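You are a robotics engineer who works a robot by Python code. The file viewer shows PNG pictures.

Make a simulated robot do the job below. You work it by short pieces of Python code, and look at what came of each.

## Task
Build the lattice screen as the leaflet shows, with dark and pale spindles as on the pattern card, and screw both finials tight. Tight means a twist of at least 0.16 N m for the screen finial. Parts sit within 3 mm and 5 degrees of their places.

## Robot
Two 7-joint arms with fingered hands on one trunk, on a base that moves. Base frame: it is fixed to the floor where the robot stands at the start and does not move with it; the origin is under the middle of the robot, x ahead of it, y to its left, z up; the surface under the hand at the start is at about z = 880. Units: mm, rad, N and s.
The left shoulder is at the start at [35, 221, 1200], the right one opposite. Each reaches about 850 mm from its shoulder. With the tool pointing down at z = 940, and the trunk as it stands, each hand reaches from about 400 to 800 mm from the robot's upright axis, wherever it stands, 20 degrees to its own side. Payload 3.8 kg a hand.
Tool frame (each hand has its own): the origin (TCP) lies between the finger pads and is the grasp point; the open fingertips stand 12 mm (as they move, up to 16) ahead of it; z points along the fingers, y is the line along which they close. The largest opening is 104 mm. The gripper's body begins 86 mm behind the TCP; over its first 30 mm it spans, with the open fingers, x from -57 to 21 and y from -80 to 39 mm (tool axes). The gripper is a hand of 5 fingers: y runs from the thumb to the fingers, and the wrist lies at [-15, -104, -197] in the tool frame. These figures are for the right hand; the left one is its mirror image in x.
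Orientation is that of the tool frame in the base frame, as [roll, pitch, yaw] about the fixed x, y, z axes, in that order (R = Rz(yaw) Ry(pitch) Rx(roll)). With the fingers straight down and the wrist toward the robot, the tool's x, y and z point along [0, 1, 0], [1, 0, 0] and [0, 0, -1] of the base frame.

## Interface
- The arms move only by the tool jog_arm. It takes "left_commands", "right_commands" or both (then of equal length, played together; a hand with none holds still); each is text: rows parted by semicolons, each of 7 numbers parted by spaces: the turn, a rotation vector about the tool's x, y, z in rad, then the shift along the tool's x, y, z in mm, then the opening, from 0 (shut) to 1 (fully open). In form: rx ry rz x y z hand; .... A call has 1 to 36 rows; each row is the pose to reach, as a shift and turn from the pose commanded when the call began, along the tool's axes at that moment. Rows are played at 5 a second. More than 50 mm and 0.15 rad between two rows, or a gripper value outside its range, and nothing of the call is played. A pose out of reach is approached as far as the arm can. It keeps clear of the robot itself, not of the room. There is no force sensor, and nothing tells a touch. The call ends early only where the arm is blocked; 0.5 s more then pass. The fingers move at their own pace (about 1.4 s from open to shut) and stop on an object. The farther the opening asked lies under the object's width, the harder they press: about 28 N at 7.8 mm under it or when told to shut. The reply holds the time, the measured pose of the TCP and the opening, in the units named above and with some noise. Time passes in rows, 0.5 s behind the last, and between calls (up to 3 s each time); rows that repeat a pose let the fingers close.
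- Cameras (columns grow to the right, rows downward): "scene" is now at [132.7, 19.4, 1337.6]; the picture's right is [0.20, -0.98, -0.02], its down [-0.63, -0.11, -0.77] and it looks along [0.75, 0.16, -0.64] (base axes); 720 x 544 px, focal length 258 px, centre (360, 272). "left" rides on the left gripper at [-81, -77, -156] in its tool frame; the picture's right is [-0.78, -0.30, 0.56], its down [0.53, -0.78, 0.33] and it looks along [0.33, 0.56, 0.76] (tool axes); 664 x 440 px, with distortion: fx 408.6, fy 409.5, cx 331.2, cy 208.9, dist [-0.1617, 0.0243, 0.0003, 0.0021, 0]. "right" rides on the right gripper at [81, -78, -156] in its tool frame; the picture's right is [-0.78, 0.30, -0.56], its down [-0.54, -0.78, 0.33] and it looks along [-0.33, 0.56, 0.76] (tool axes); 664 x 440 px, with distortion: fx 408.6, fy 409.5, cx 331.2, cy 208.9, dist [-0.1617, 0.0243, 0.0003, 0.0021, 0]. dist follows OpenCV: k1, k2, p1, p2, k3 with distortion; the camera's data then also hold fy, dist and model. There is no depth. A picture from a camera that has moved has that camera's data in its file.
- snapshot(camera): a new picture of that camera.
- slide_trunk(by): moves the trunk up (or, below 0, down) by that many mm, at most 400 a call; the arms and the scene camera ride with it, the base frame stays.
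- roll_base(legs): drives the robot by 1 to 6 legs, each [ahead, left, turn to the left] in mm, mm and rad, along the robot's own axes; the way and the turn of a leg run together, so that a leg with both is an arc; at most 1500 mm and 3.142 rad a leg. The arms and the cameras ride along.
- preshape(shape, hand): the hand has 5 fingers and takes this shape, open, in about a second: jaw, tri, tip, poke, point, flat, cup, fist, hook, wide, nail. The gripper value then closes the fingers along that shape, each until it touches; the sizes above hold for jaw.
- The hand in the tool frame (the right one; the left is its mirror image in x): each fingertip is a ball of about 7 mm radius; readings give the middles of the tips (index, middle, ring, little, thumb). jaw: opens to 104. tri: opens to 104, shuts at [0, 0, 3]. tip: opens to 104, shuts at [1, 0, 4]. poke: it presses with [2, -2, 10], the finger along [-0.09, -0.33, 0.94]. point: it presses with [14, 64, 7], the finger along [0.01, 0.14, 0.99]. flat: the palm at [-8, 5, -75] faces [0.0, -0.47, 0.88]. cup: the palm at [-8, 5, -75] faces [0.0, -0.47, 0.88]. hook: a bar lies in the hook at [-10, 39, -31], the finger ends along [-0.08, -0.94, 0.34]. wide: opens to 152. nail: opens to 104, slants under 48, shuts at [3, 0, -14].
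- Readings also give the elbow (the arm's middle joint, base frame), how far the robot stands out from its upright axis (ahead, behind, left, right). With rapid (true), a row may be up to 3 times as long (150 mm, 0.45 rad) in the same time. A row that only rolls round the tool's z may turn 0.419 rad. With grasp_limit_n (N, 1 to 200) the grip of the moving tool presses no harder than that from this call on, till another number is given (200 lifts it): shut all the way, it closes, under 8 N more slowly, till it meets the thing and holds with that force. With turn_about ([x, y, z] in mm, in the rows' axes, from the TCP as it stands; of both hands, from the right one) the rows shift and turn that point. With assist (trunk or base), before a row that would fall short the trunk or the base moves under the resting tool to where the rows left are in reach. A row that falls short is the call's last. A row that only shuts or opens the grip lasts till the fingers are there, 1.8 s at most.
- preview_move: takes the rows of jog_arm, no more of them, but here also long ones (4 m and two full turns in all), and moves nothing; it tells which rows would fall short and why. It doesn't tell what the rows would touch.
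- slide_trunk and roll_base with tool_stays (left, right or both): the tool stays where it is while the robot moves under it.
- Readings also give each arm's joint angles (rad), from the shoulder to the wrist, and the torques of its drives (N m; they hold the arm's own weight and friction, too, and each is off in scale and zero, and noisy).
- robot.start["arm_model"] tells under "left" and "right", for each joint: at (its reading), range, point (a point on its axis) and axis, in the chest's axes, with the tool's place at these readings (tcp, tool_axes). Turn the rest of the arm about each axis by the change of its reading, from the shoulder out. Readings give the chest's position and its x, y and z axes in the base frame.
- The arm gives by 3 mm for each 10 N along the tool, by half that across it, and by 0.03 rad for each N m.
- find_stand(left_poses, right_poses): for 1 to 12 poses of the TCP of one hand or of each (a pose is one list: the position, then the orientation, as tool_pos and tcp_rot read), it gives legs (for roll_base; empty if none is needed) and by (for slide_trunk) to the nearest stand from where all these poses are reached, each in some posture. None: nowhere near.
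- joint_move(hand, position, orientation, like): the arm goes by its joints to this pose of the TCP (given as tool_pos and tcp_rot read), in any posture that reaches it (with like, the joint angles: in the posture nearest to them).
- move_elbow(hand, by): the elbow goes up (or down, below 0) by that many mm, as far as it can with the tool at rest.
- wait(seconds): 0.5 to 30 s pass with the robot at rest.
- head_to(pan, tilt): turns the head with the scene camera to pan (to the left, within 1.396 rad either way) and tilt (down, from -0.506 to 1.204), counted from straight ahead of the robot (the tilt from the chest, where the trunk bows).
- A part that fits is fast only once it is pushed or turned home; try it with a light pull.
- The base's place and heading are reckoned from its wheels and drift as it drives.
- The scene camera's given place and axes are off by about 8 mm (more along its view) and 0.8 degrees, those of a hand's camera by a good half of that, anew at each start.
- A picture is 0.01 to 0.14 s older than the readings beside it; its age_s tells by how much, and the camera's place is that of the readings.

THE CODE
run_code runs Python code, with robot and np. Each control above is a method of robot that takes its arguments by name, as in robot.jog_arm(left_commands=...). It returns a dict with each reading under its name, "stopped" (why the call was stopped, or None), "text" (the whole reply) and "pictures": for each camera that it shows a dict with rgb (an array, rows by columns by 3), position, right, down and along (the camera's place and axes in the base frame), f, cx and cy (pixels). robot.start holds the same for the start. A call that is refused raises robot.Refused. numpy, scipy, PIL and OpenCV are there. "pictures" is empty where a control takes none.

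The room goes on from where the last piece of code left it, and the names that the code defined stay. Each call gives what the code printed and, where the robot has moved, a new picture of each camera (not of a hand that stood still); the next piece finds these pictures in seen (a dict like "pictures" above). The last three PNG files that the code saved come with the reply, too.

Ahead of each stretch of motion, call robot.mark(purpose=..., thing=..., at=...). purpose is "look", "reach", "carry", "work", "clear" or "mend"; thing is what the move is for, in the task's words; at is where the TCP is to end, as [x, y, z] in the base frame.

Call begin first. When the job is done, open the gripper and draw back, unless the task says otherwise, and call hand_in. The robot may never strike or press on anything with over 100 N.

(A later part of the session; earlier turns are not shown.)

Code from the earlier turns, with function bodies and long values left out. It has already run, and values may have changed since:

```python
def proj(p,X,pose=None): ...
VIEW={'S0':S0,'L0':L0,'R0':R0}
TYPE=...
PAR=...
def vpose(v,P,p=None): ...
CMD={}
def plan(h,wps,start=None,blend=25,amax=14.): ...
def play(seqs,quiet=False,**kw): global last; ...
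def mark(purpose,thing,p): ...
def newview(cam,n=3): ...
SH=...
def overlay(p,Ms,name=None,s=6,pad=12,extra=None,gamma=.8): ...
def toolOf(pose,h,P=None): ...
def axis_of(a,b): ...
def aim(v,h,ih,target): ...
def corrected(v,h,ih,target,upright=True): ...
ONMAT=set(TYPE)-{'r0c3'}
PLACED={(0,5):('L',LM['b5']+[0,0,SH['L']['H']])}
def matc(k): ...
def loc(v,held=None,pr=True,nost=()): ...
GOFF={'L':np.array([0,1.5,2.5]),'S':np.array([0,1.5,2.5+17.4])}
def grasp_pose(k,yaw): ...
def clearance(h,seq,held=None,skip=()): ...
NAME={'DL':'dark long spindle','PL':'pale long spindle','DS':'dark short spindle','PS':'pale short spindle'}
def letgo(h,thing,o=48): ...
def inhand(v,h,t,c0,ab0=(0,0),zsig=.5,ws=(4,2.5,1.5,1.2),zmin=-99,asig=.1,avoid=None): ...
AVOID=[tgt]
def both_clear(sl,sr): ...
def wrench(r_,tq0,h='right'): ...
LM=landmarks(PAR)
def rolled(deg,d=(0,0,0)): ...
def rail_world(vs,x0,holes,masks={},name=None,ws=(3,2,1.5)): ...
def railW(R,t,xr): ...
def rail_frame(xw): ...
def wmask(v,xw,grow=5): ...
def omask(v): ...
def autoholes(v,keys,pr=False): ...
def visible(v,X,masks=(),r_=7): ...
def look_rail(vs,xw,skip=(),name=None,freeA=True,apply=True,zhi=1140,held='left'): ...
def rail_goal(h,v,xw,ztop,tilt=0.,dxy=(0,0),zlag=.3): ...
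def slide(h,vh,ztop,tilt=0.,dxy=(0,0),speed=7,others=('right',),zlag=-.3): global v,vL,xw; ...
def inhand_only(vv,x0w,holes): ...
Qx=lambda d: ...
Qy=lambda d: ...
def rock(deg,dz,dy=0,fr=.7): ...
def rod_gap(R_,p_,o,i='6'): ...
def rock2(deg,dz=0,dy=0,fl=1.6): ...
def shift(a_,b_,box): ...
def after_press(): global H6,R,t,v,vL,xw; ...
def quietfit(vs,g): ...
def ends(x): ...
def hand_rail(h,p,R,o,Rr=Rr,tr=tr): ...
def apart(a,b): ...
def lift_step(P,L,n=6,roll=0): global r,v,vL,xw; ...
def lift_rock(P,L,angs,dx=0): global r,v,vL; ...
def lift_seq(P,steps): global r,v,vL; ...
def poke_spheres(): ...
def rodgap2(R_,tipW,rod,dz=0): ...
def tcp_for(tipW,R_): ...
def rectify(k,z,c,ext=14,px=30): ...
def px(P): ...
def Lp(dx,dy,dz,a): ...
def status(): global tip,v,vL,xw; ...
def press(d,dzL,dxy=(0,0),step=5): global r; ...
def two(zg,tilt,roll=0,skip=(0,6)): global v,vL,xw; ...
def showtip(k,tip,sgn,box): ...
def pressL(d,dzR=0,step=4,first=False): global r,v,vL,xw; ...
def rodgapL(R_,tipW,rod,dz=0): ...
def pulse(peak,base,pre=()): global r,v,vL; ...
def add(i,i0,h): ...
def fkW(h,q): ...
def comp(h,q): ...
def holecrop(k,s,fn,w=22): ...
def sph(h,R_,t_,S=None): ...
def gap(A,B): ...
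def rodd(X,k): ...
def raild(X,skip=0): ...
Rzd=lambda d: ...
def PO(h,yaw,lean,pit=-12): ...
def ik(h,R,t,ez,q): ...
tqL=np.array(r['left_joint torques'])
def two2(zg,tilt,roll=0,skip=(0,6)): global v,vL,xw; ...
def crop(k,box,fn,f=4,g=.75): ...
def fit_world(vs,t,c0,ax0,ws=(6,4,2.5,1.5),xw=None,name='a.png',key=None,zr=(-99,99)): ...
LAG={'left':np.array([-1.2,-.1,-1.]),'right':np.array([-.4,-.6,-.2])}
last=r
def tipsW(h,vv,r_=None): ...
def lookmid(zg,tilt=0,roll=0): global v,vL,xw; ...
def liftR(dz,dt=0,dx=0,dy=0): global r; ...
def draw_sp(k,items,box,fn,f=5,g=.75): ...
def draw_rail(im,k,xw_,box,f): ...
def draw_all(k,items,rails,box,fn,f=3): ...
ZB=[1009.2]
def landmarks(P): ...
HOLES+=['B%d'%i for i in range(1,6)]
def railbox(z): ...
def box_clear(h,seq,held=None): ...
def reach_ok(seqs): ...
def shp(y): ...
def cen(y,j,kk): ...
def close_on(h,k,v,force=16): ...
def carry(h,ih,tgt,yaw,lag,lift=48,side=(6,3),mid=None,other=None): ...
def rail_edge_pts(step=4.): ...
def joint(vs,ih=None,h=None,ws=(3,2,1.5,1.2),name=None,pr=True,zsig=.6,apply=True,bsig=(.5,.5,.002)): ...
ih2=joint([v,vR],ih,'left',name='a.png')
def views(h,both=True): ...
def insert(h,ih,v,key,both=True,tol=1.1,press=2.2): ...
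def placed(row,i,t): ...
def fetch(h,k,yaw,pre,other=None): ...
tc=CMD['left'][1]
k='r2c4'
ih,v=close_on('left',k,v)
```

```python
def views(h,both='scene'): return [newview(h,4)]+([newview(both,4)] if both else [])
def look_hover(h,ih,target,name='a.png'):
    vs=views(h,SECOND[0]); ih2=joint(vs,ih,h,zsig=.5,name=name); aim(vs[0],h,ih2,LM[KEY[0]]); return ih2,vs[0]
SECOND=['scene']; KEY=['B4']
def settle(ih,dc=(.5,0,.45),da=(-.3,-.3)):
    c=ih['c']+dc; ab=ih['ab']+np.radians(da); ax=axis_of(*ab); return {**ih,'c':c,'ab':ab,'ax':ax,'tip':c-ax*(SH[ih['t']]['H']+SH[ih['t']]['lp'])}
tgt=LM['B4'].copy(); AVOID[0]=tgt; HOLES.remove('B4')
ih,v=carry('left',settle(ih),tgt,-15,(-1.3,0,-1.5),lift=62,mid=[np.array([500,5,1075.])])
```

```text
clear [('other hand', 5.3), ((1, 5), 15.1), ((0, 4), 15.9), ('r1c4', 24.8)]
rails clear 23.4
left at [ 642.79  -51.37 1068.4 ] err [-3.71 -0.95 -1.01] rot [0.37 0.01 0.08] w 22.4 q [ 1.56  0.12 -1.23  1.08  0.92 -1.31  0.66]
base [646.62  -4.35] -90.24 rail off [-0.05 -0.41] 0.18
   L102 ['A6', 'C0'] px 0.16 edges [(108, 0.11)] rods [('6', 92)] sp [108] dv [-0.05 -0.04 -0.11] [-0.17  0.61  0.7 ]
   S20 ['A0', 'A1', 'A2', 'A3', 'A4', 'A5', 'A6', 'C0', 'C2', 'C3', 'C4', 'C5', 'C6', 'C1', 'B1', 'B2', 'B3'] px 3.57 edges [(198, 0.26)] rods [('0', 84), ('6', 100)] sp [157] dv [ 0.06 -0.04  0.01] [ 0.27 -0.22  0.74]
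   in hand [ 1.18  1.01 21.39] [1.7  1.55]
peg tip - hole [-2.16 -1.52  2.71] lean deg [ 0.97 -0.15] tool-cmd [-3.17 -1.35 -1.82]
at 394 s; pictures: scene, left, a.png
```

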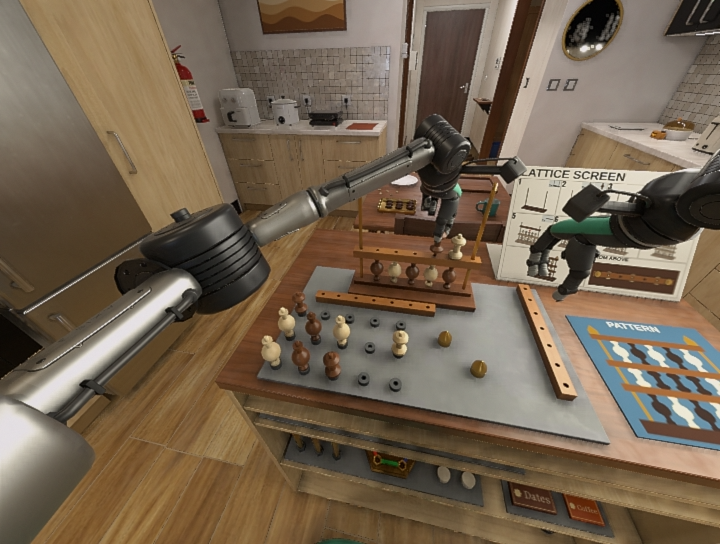

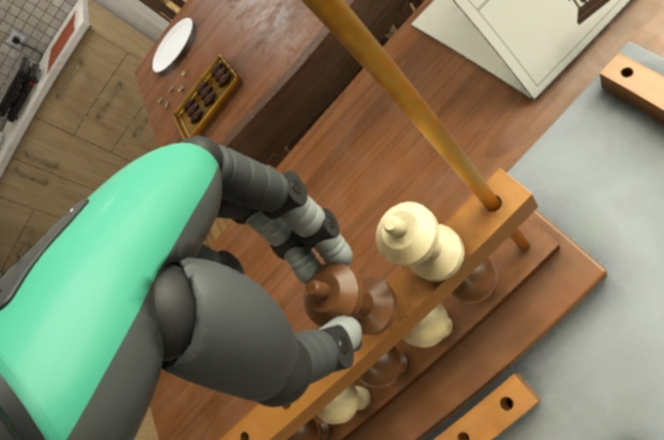

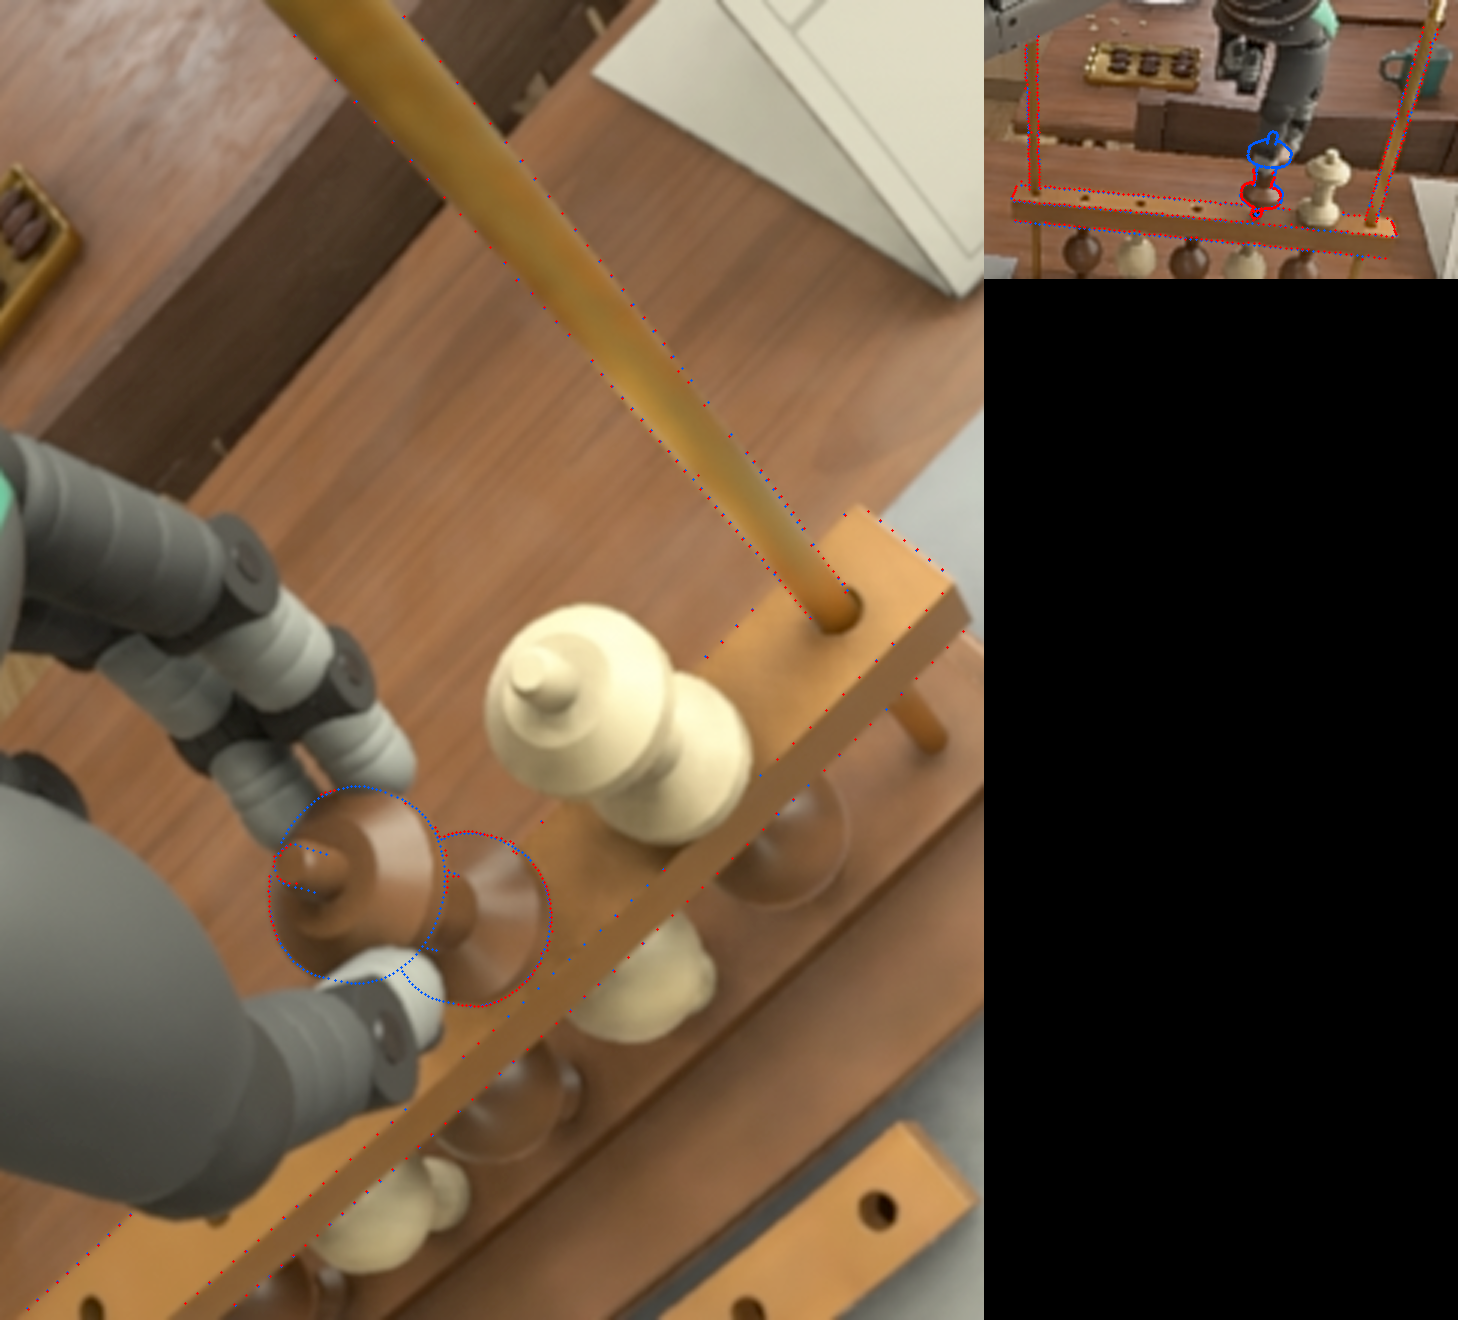

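```python
e,v=insert('left',ih,v,'B4',both='scene')
```

```text
peg tip - hole [-2.16 -1.52  2.71] lean deg [ 0.97 -0.15] tool-cmd [-3.17 -1.35 -1.82]
base [646.45  -4.24] -90.2 rail off [ 0.04 -0.  ] 0.15
   L103 ['A6', 'C0'] px 0.19 edges [(108, 0.11)] rods [('6', 93)] sp [104] dv [-0.06 -0.03 -0.25] [0.1  0.42 0.47]
   S21 ['A0', 'A1', 'A2', 'A3', 'A4', 'A5', 'A6', 'C0', 'C2', 'C3', 'C4', 'C5', 'C6', 'C1', 'B1', 'B2', 'B3'] px 3.68 edges [(196, 0.26)] rods [('0', 85), ('6', 100)] sp [161] dv [ 0.05 -0.05  0.  ] [ 0.36 -0.22  0.79]
   in hand [ 1.25  1.02 21.43] [1.72 1.39]
peg tip - hole [0.4  0.36 2.65] lean deg [-0.22  0.2 ] tool-cmd [-3.03 -0.37 -1.33]
base [646.67  -4.29] -90.17 rail off [ 0.39 -0.25] 0.13
   L104 ['A6', 'C0'] px 0.16 edges [(100, 0.17)] rods [('6', 84)] sp [73] dv [-0.06 -0.06 -0.2 ] [0.22 0.2  0.89]
   S22 ['A0', 'A1', 'A2', 'A3', 'A4', 'A5', 'A6', 'C0', 'C2', 'C3', 'C4', 'C5', 'C6', 'C1', 'B1', 'B2', 'B3'] px 3.77 edges [(193, 0.16)] rods [('0', 80), ('6', 100)] sp [141] dv [ 0.03 -0.04 -0.04] [ 0.31 -0.06  0.96]
   in hand [ 2.24  1.55 21.07] [ 0.43 -0.22]
peg tip - hole [ 1.27  0.42 -2.17] lean deg [-2.53 -0.69] tool-cmd [-3.7  -1.42  7.43]
at 396 s; pictures: scene, left, a.png
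```

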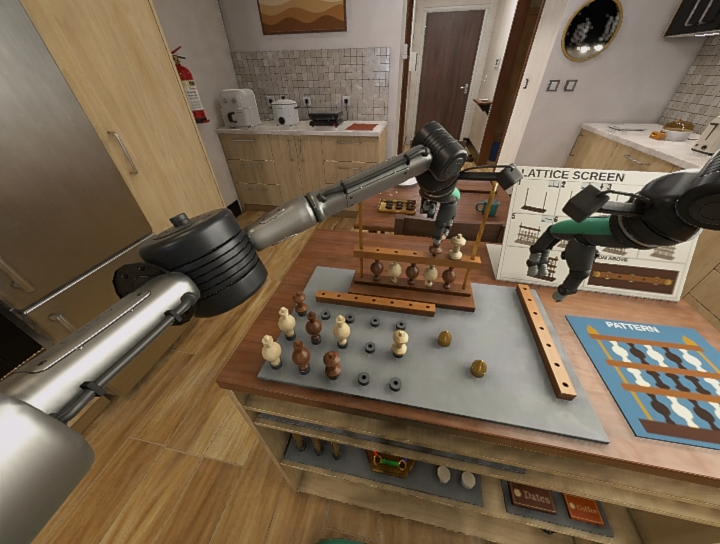

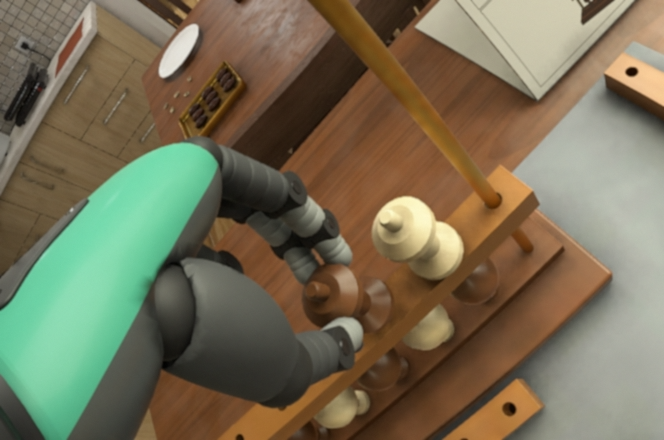

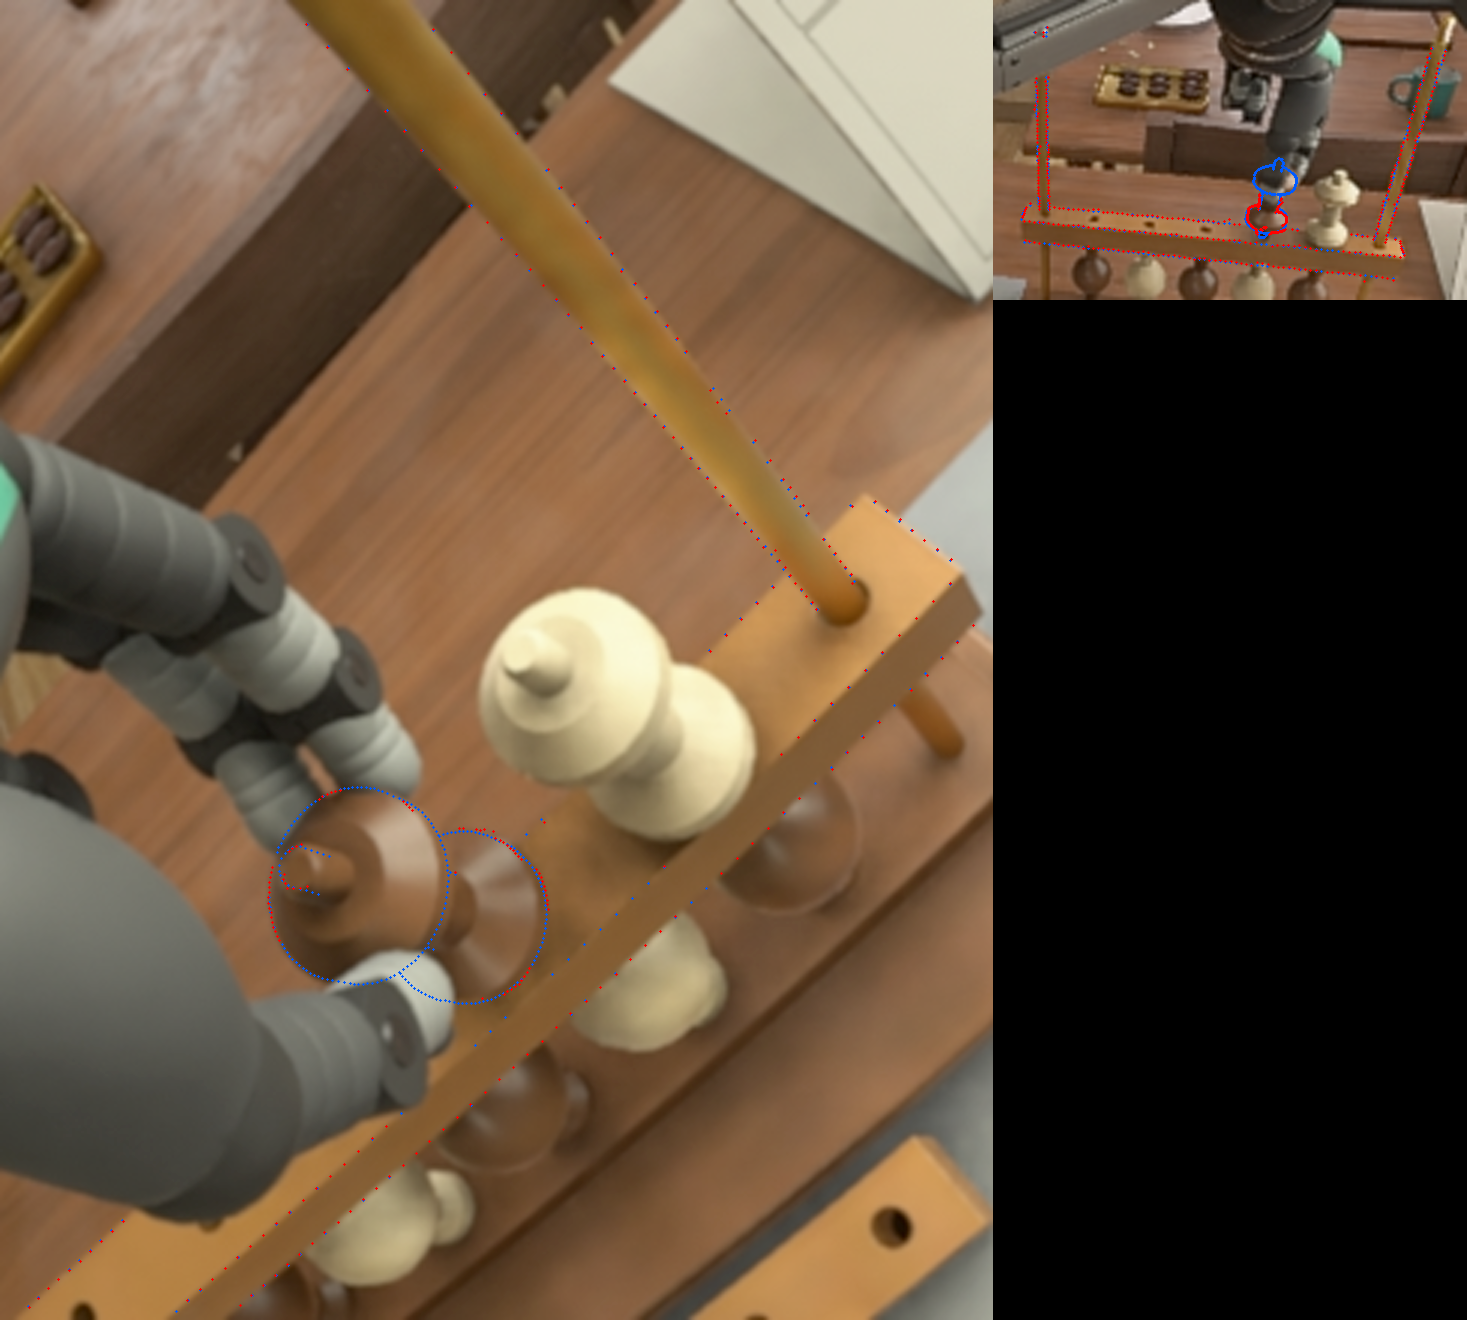

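```python
vR=newview('right',4); crop(vR,(170,0,280,70),'b.png',12)
ih2=joint([v,vR],ih,'left',zsig=.6,ws=(2.5,1.5,1.2)); aim(v,'left',ih2,LM['B4'])
ps=vpose(vR,PAR); print(proj(VIEW[vR],LM['B4'],ps))
draw_sp(vR,[('S',toolOf(vpose(v,PAR),'left')[0]@ih2['c']+toolOf(vpose(v,PAR),'left')[1],toolOf(vpose(v,PAR),'left')[0]@ih2['ax'])],(170,0,280,70),'a.png',12)
wrench(last,tqL,'left')
```

```text
base [646.96  -4.58] -90.17 rail off [ 0.53 -0.34] 0.06
   L104 ['A6', 'C0'] px 0.38 edges [(101, 0.14)] rods [('6', 84)] sp [78] dv [-0.1  -0.05 -0.13] [ 0.06 -0.34  0.81]
   R110 ['A3', 'A4', 'A5', 'A6', 'C4', 'C5'] px 0.26 edges [(68, 0.2)] rods [('6', 53)] sp [17] dv [-0.   -0.   -0.05] [0.06 0.65 0.71]
   in hand [ 2.4   1.71 21.44] [1.21 0.05]
peg tip - hole [ 1.05  0.35 -2.23] lean deg [-2.02 -0.06] tool-cmd [-3.43 -1.64  7.75]
[[206.81   1.61]]
hand exerts F [  2.39   0.15 -12.46] M [ 0.56 -0.01  0.56] sd [1.35 1.06 0.9  0.2  0.26 0.13]
at 396 s; pictures: b.png, a.png
```

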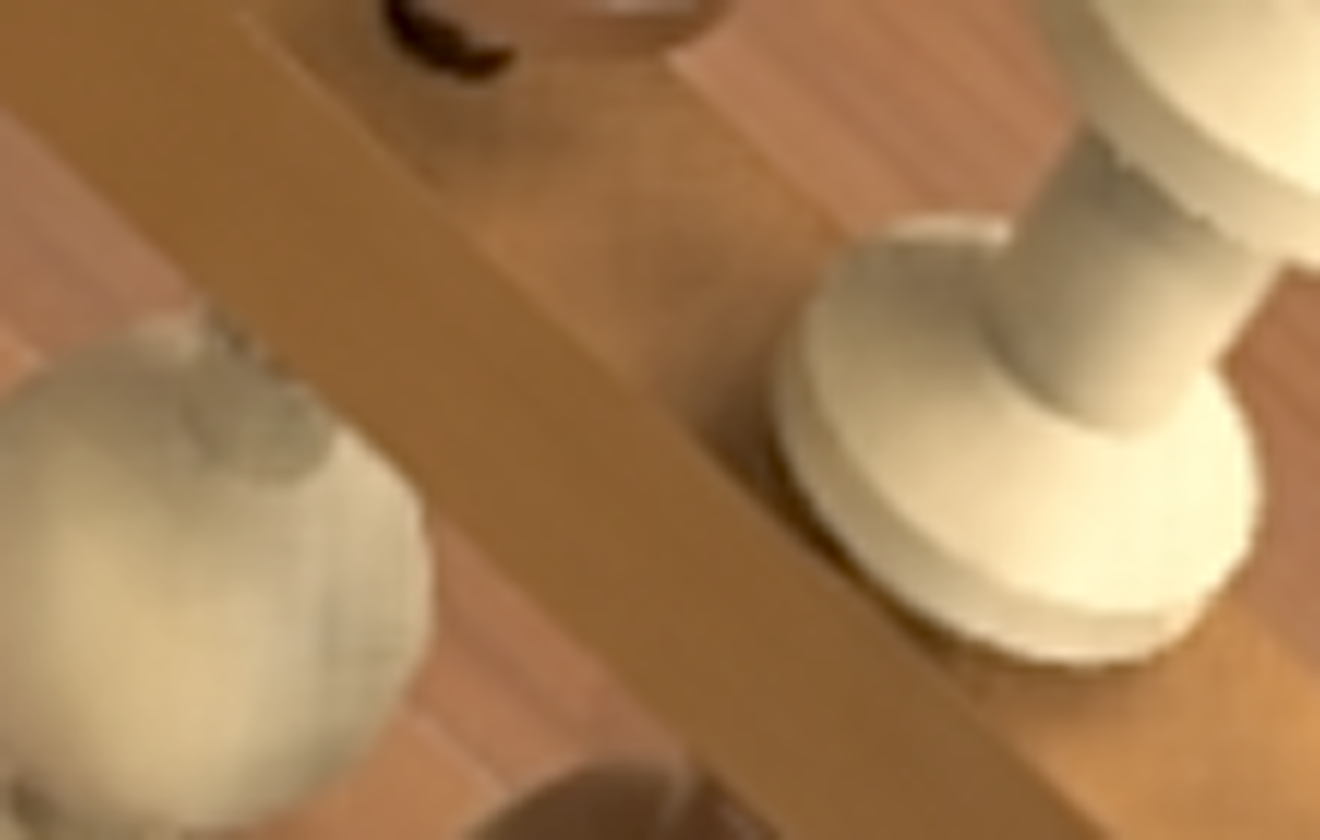

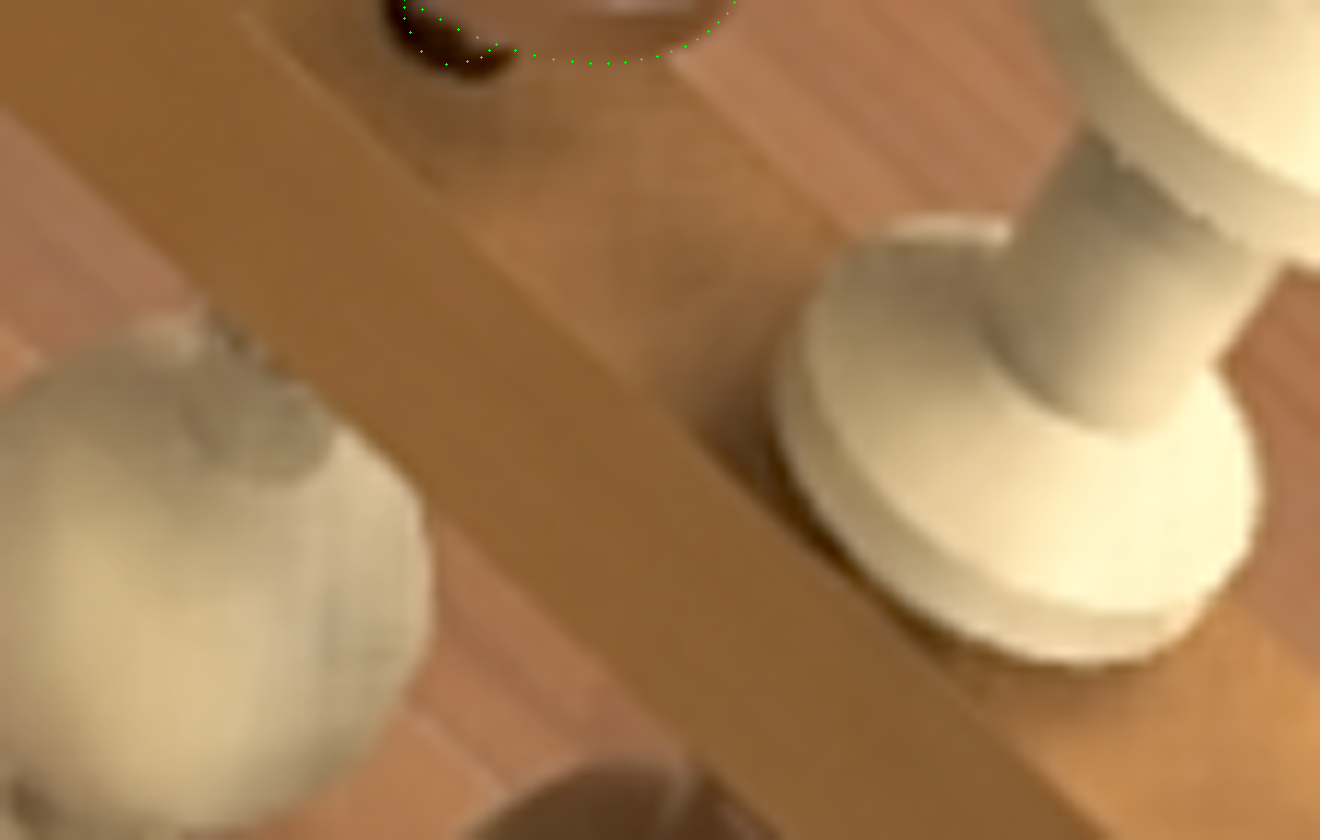

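```python
Rc,tc=CMD['left']
mark('mend','dark short spindle',tc+[-1.2,-.3,0])
play({'left':[(tc+[0,0,5],Rc,0),(tc+[-.3,0,9.5],Rc,0),(tc+[-1.2,-.4,10],Rc,0)]},quiet=True)
v=newview('left',4); vR=newview('right',4); vS=newview('scene',4)
ih2=joint([v,vR,vS],ih,'left',zsig=.4,ws=(2.5,1.5,1.2)); aim(v,'left',ih2,LM['B4']); wrench(last,tqL,'left')
```

```text
base [646.71  -4.38] -90.16 rail off [ 0.03 -0.31] 0.08
   L105 ['A6', 'C0'] px 0.23 edges [(106, 0.13)] rods [('6', 85)] sp [97] dv [-0.08 -0.06 -0.18] [-0.76 -0.2   1.46]
   R111 ['A3', 'A4', 'A5', 'A6', 'C4', 'C5'] px 0.32 edges [(65, 0.23)] rods [('6', 53)] sp [17] dv [ 0.04 -0.01 -0.07] [-0.03  0.15  1.42]
   S23 ['A0', 'A1', 'A2', 'A3', 'A4', 'A5', 'A6', 'C0', 'C2', 'C3', 'C4', 'C5', 'C6', 'C1', 'B1', 'B2', 'B3'] px 3.61 edges [(197, 0.25)] rods [('0', 82), ('6', 100)] sp [146] dv [ 0.06 -0.05  0.02] [ 0.32 -0.3   0.68]
   in hand [ 0.96  1.47 21.37] [1.65 0.32]
peg tip - hole [ 0.31 -0.46 -1.4 ] lean deg [-1.    0.34] tool-cmd [-2.23 -0.23 -1.4 ]
hand exerts F [ 3.39 -1.1   0.  ] M [0.62 0.15 0.47] sd [1.35 1.06 0.91 0.2  0.26 0.13]
at 397 s; pictures: scene
```

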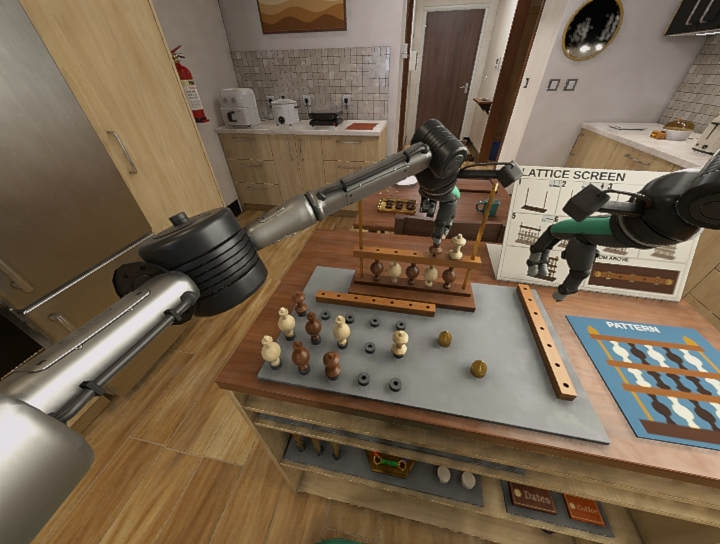

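```python
Rc,tc=CMD['left']
play({'left':[(tc+[-.7,.2,-dz],Rc,0) for dz in (.3,2,4.5,7.5,9.5)]},quiet=True)
v=newview('left',4); vS=newview('scene',4)
ih2=joint([v,vS],ih2,'left',zsig=.4,ws=(2.5,1.5,1.2)); aim(v,'left',ih2,LM['B4']); wrench(last,tqL,'left')
```

```text
base [646.41  -4.3 ] -90.14 rail off [-0.16 -0.2 ] 0.09
   L106 ['A6', 'C0'] px 0.15 edges [(101, 0.22)] rods [('6', 79)] sp [95] dv [-0.04 -0.03 -0.17] [0.18 0.57 0.9 ]
   S24 ['A0', 'A1', 'A2', 'A3', 'A4', 'A5', 'A6', 'C0', 'C2', 'C3', 'C4', 'C5', 'C6', 'C1', 'B1', 'B2', 'B3'] px 3.66 edges [(194, 0.34)] rods [('0', 79), ('6', 100)] sp [117] dv [ 0.06 -0.03  0.02] [ 0.18 -0.41  0.73]
   in hand [ 1.53  1.42 21.51] [0.11 0.86]
peg tip - hole [ -0.24   0.58 -10.04] lean deg [-0.93 -1.27] tool-cmd [-2.63 -0.73 -0.42]
hand exerts F [ 2.13 -0.63 -2.05] M [0.51 0.09 0.42] sd [1.35 1.06 0.9  0.2  0.26 0.13]
at 398 s; pictures: scene, left
```

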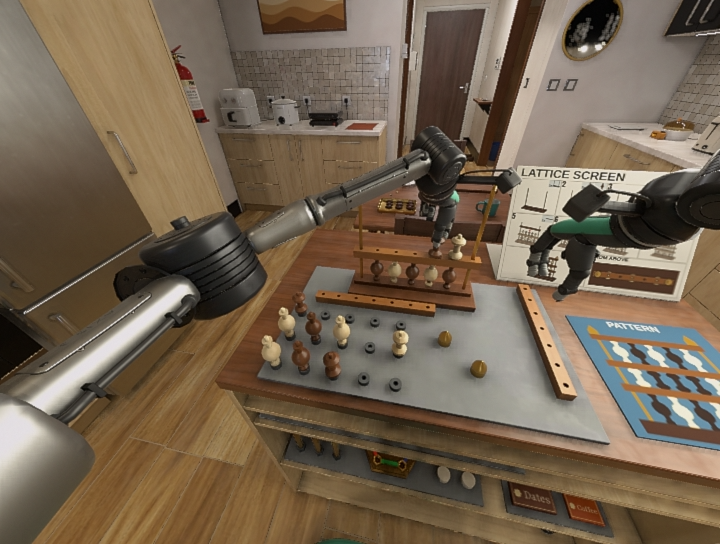

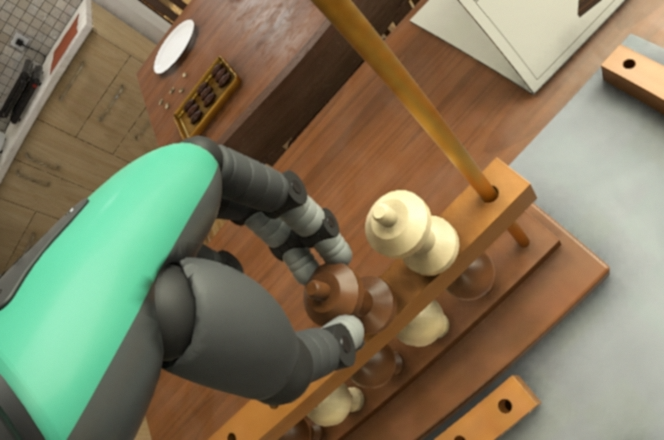

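```python
placed(1,4,'S'); LAG['left']=np.array([-2.3,-.2,-.8])
letgo('left','dark short spindle',o=47)
tc=CMD['left'][1]; k='r2c2'
v=fetch('left',k,-35,[(tc+[0,3,38],22),(tc+[-50,50,42],38),(np.array([470,95,1060.]),40)])
ih,v=close_on('left',k,v); overlay(VIEW[v],[ih['M']],'a.png',5,pad=25)
```

```text
clear [('r2c2', 7.5), ((1, 4), 8.8), ((1, 5), 16.2), ('r1c2', 16.5)]
rails clear 49.8
left at [383.75 129.37 947.3 ] err [-1.43  0.65 -0.63] rot [-0.04 -0.15  0.03] w 46.7 q [ 1.01  1.24 -1.15  2.41  0.94 -1.04  0.61]
L107 ['A4', 'A5', 'A6', 'B1', 'B2'] ['r1c0', 'r1c4'] worst px 0.3 
   tool [384.39 129.3  947.9 ] -cmd [-0.78  0.58 -0.02] rot-cmd [-0.24  0.01 -0.01] dv [-0.01  0.26 -0.15] [-1.26 -0.64  1.21]
centre in tool [-1.43  0.16 21.38]
L107 in hand c [-1.97 -0.37 21.36] tilt [0.23 0.21] tip [-2.11 -0.49 55.71] med 0.25 n 237 sd [0.16 0.16]
shift [-2.25 -0.83 -0.76]
left at [381.78 129.27 945.6 ] err [-1.14  1.38 -1.57] rot [-0.07 -0.2   0.03] w 29.0 q [ 1.01  1.24 -1.15  2.41  0.94 -1.04  0.62]
L108 ['A4', 'A5', 'A6', 'B1', 'B2'] ['r1c0', 'r1c4'] worst px 0.36 
   tool [381.88 128.69 946.84] -cmd [-1.04  0.8  -0.33] rot-cmd [-0.26 -0.03 -0.04] dv [-0.06  0.28 -0.1 ] [-2.17  0.47 -0.41]
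standing centre in tool [ 0.5   1.85 20.32] [[-8.3, 24.3, 4.0], [9.2, 14.8, 4.4], [0.4, -25.8, 2.8]]
L108 in hand c [-0.17 -0.92 20.3 ] tilt [-0.98 -3.16] tip [ 0.42  0.97 54.59] med 0.24 n 122 sd [0.34 0.37]
at 405 s; pictures: scene, left, a.png
```

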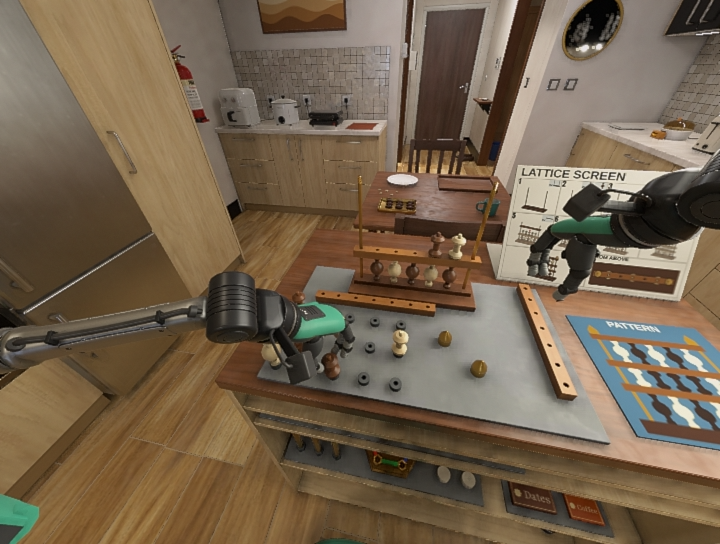

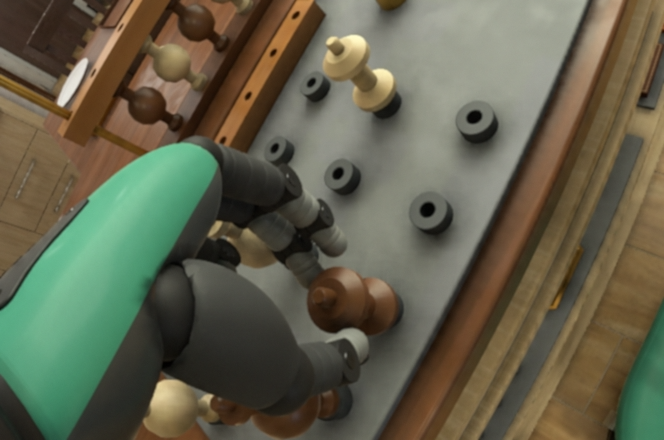

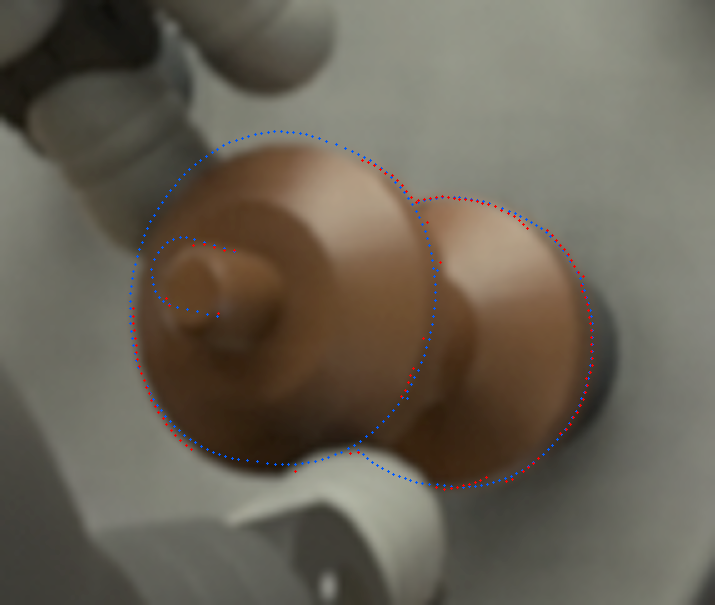

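```python
v=newview('left',3); crop(v,(260,190,430,400),'a.png',5)
```

```text
at 405 s; pictures: a.png
```

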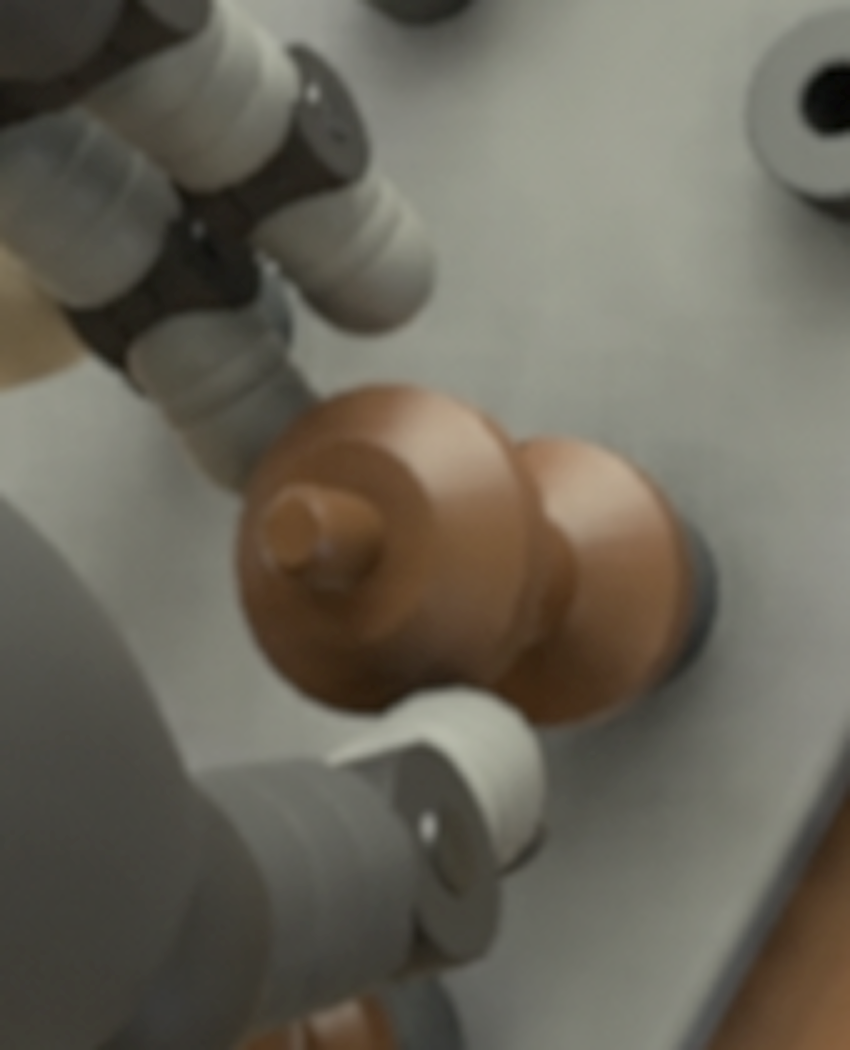

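```python
Rc,tc=CMD['left']; ONMAT.add(k)
mark('mend','dark short spindle',tc)
play({'left':[(tc,Rc,36/104),(tc,Rc,42/104)]}); print(last['left_fingertips'])
v=newview('left'); R,t=loc(v,nost=(k,)); st=inhand(v,'left','S',(matc(k)-t)@R,zsig=.1,zmin=-25.3,asig=.05,ws=(4,3,2,1.5)); overlay(VIEW[v],[st['M']],'a.png',5,pad=30)
```

```text
left at [381.75 129.17 945.6 ] err [-1.18  1.29 -1.57] rot [-0.04 -0.15  0.03] w 41.1 q [ 1.    1.24 -1.15  2.41  0.94 -1.04  0.62]
[[-8.0, 27.9, 4.7], [7.7, 27.9, 4.1], [24.4, -6.7, -55.2], [35.8, -7.7, -62.4], [0.9, -29.0, 3.5]]
L110 ['A4', 'A5', 'A6', 'B1', 'B2'] ['r1c0', 'r1c4'] worst px 0.37 
   tool [381.99 128.5  946.58] -cmd [-0.94  0.62 -0.59] rot-cmd [-0.26 -0.06 -0.01] dv [-0.06  0.23 -0.12] [-1.95  0.32 -0.2 ]
L110 in hand c [-0.19  1.12 20.04] tilt [0.44 0.41] tip [-0.46  0.88 54.39] med 0.22 n 231 sd [0.19 0.18]
at 407 s; pictures: scene, left, a.png
```

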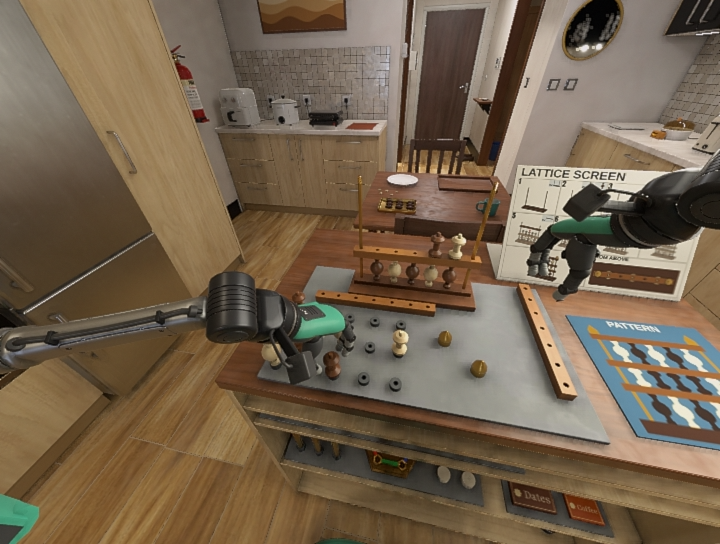

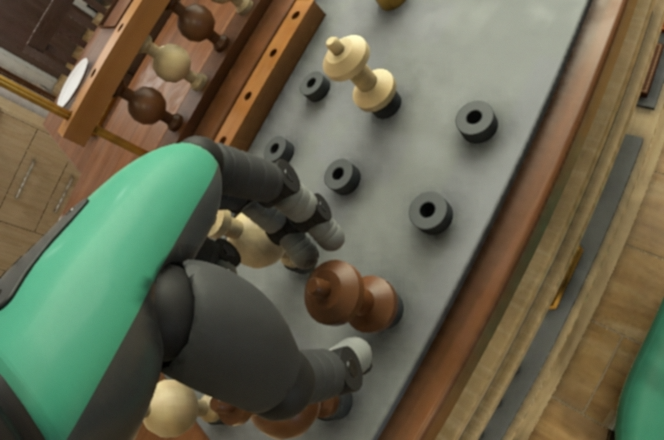

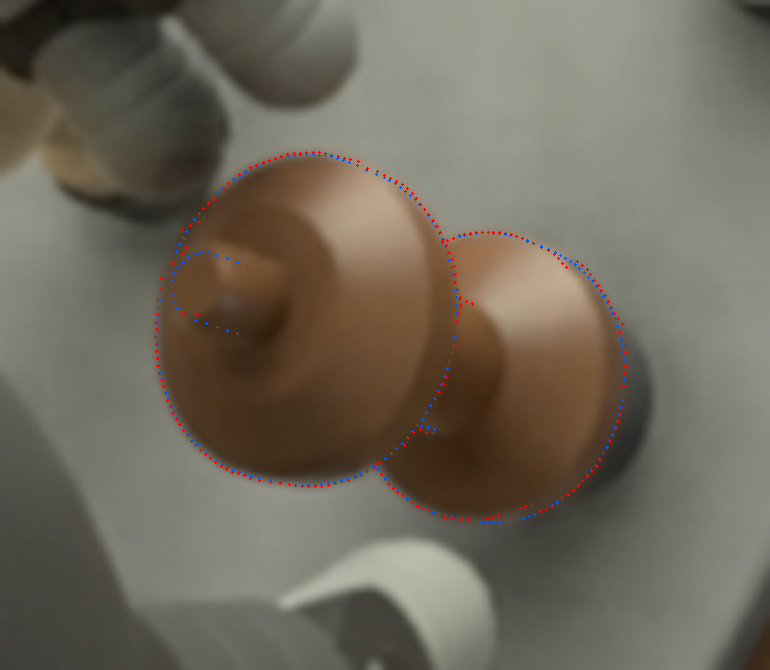

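```python
Rc,tc=CMD['left']; pn=tc+[0,0,.8]
play({'left':[(pn,Rc,36/104),(pn,Rc,31/104),(pn,Rc,0)]},grasp_limit_n=16); h='left'
v=newview(h); R,t=loc(v,nost=(k,)); zc=(matc(k)-t)@R; print('standing centre in tool',zc,np.array(last[h+'_fingertips'])[[0,1,4]].tolist())
ih=inhand(v,h,'S',zc,zsig=.2,zmin=-25.3); ih['k']=k; overlay(VIEW[v],[ih['M']],'a.png',5,pad=30)
```

```text
left at [381.71 129.08 947.1 ] err [-1.22  1.19 -0.87] rot [-0.04 -0.15  0.03] w 27.1 q [ 1.01  1.24 -1.15  2.41  0.94 -1.04  0.62]
L111 ['A4', 'A5', 'A6', 'B1', 'B2'] ['r1c0', 'r1c4'] worst px 0.38 
   tool [381.93 128.47 947.44] -cmd [-1.    0.59 -0.53] rot-cmd [-0.22 -0.04 -0.01] dv [ 0.04  0.41 -0.14] [-2.25 -0.87 -0.75]
standing centre in tool [ 0.64  1.69 20.92] [[-8.5, 20.7, 4.5], [8.7, 19.9, 2.6], [-1.5, -15.7, 2.0]]
L111 in hand c [ 0.62  2.39 20.86] tilt [-0.01  2.64] tip [ 0.63  0.81 55.17] med 0.24 n 146 sd [0.23 0.27]
at 408 s; pictures: scene, left, a.png
```

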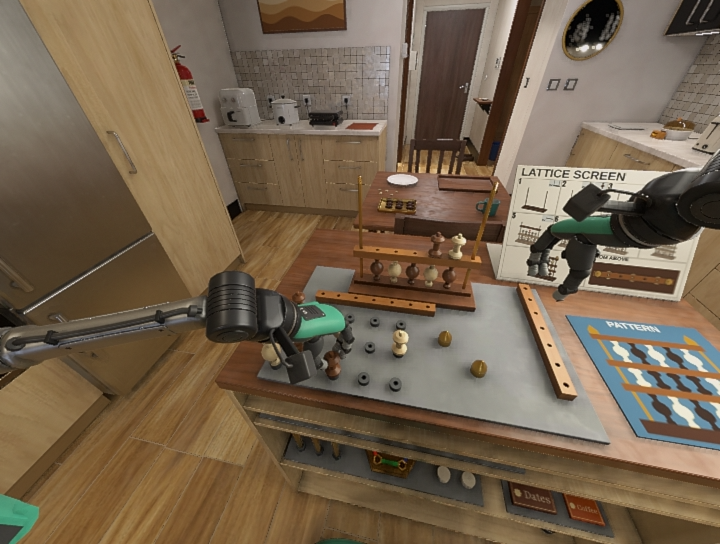

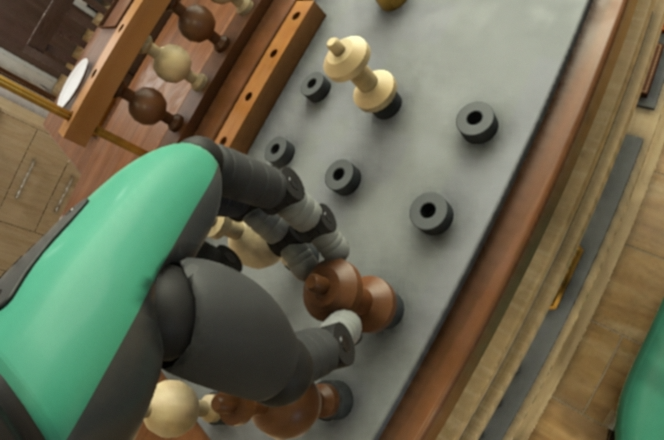

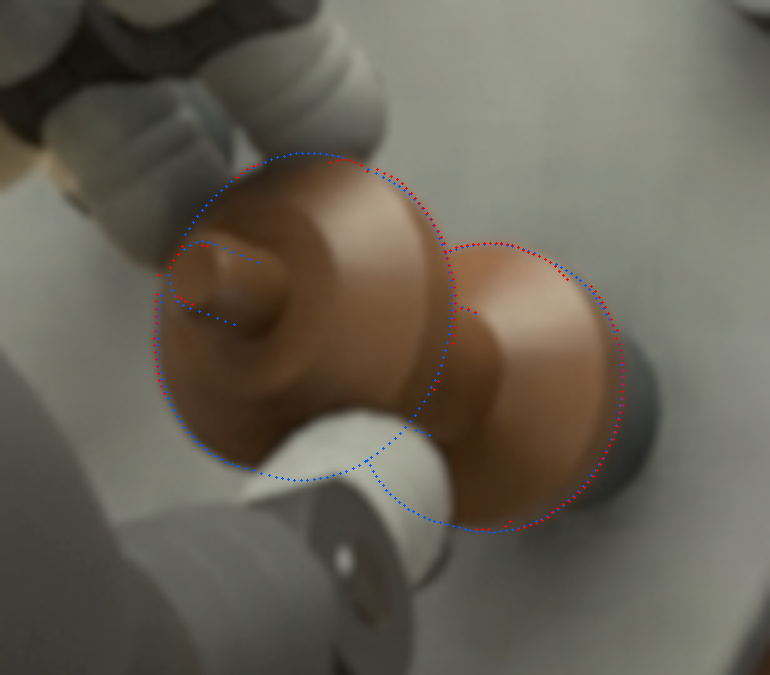

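```python
ONMAT.discard(k)
def insert(h,ih,v,key,both='scene',tol=.8,press=1.6,bias=(-.4,0)):
    for it in range(3):
        tgt=LM[key]+np.r_[bias,0]; tip,ax=aim(v,h,ih,tgt); e=tip-tgt
        if np.linalg.norm(e[:2])<tol+.3*it and np.degrees(np.linalg.norm(ax[:2]))<2.2: break
        if it==2: raise RuntimeError('not aligned')
        pc,Rc=corrected(v,h,ih,tgt+[0,0,1.8]); play({h:[(pc+[0,0,.4],Rc,0),(pc,Rc,0)]},quiet=True)
        vs=views(h,both); v=vs[0]; ih=joint(vs,ih,h,zsig=.3,ws=(2,1.3),pr=False)
    lp=SH[ih['t']]['lp']; pc,Rc=corrected(v,h,ih,tgt+[0,0,min(1.,e[2])],upright=False); z0=pc[2]-min(1.,e[2]); pc[:2]=CMD[h][1][:2]+.7*(pc[:2]-CMD[h][1][:2])
    seq=[(np.r_[pc[:2],z0+dz],Rc,0) for dz in (min(1.,e[2]),-1.5,-4.5,-8,-lp-press)]
    play({h:seq},quiet=True)
    vs=views(h,both); v=vs[0]; ih2=joint(vs,ih,h,zsig=.6,ws=(2.5,1.5,1.2),name='a.png',pr=False); tip,ax=aim(v,h,ih2,LM[key])
    return tip-LM[key],v,ih2
tgt=LM['B3'].copy(); AVOID[0]=tgt; HOLES.remove('B3'); KEY[0]='B3'
ih,v=carry('left',settle(ih,da=(0,0)),tgt,-15,(-2.6,-.6,-1.5),lift=75,mid=[np.array([480,55,1075.])])
```

```text
clear [((0, 3), 15.9), ((1, 4), 16.5), ('r1c2', 23.4), ('r2c1', 26.9)]
rails clear 23.3
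left at [ 643.41   -4.26 1067.3 ] err [-1.89 -0.15 -1.92] rot [ 0.08 -0.17 -0.14] w 25.5 q [ 1.49  0.28 -1.17  1.26  0.89 -1.29  0.64]
base [646.83  -4.38] -90.16 rail off [-0.21 -0.27] 0.07
   L112 ['A5', 'A6'] px 0.19 edges [(118, 0.12)] rods [('0', 24), ('6', 64)] sp [111] dv [-0.02 -0.05 -0.11] [0.9  0.71 0.15]
   S25 ['A0', 'A1', 'A2', 'A3', 'A4', 'A5', 'A6', 'C0', 'C2', 'C3', 'C4', 'C5', 'C6', 'C1', 'B1', 'B2'] px 3.73 edges [(190, 0.15)] rods [('0', 100), ('6', 100)] sp [140] dv [ 0.02 -0.05 -0.04] [ 0.31 -0.11  0.78]
   in hand [ 1.05  1.85 21.36] [-0.38  3.59]
peg tip - hole [0.1  1.02 1.87] lean deg [ 0.57 -0.58] tool-cmd [-1.34 -0.14 -2.58]
at 412 s; pictures: scene, left, a.png
```

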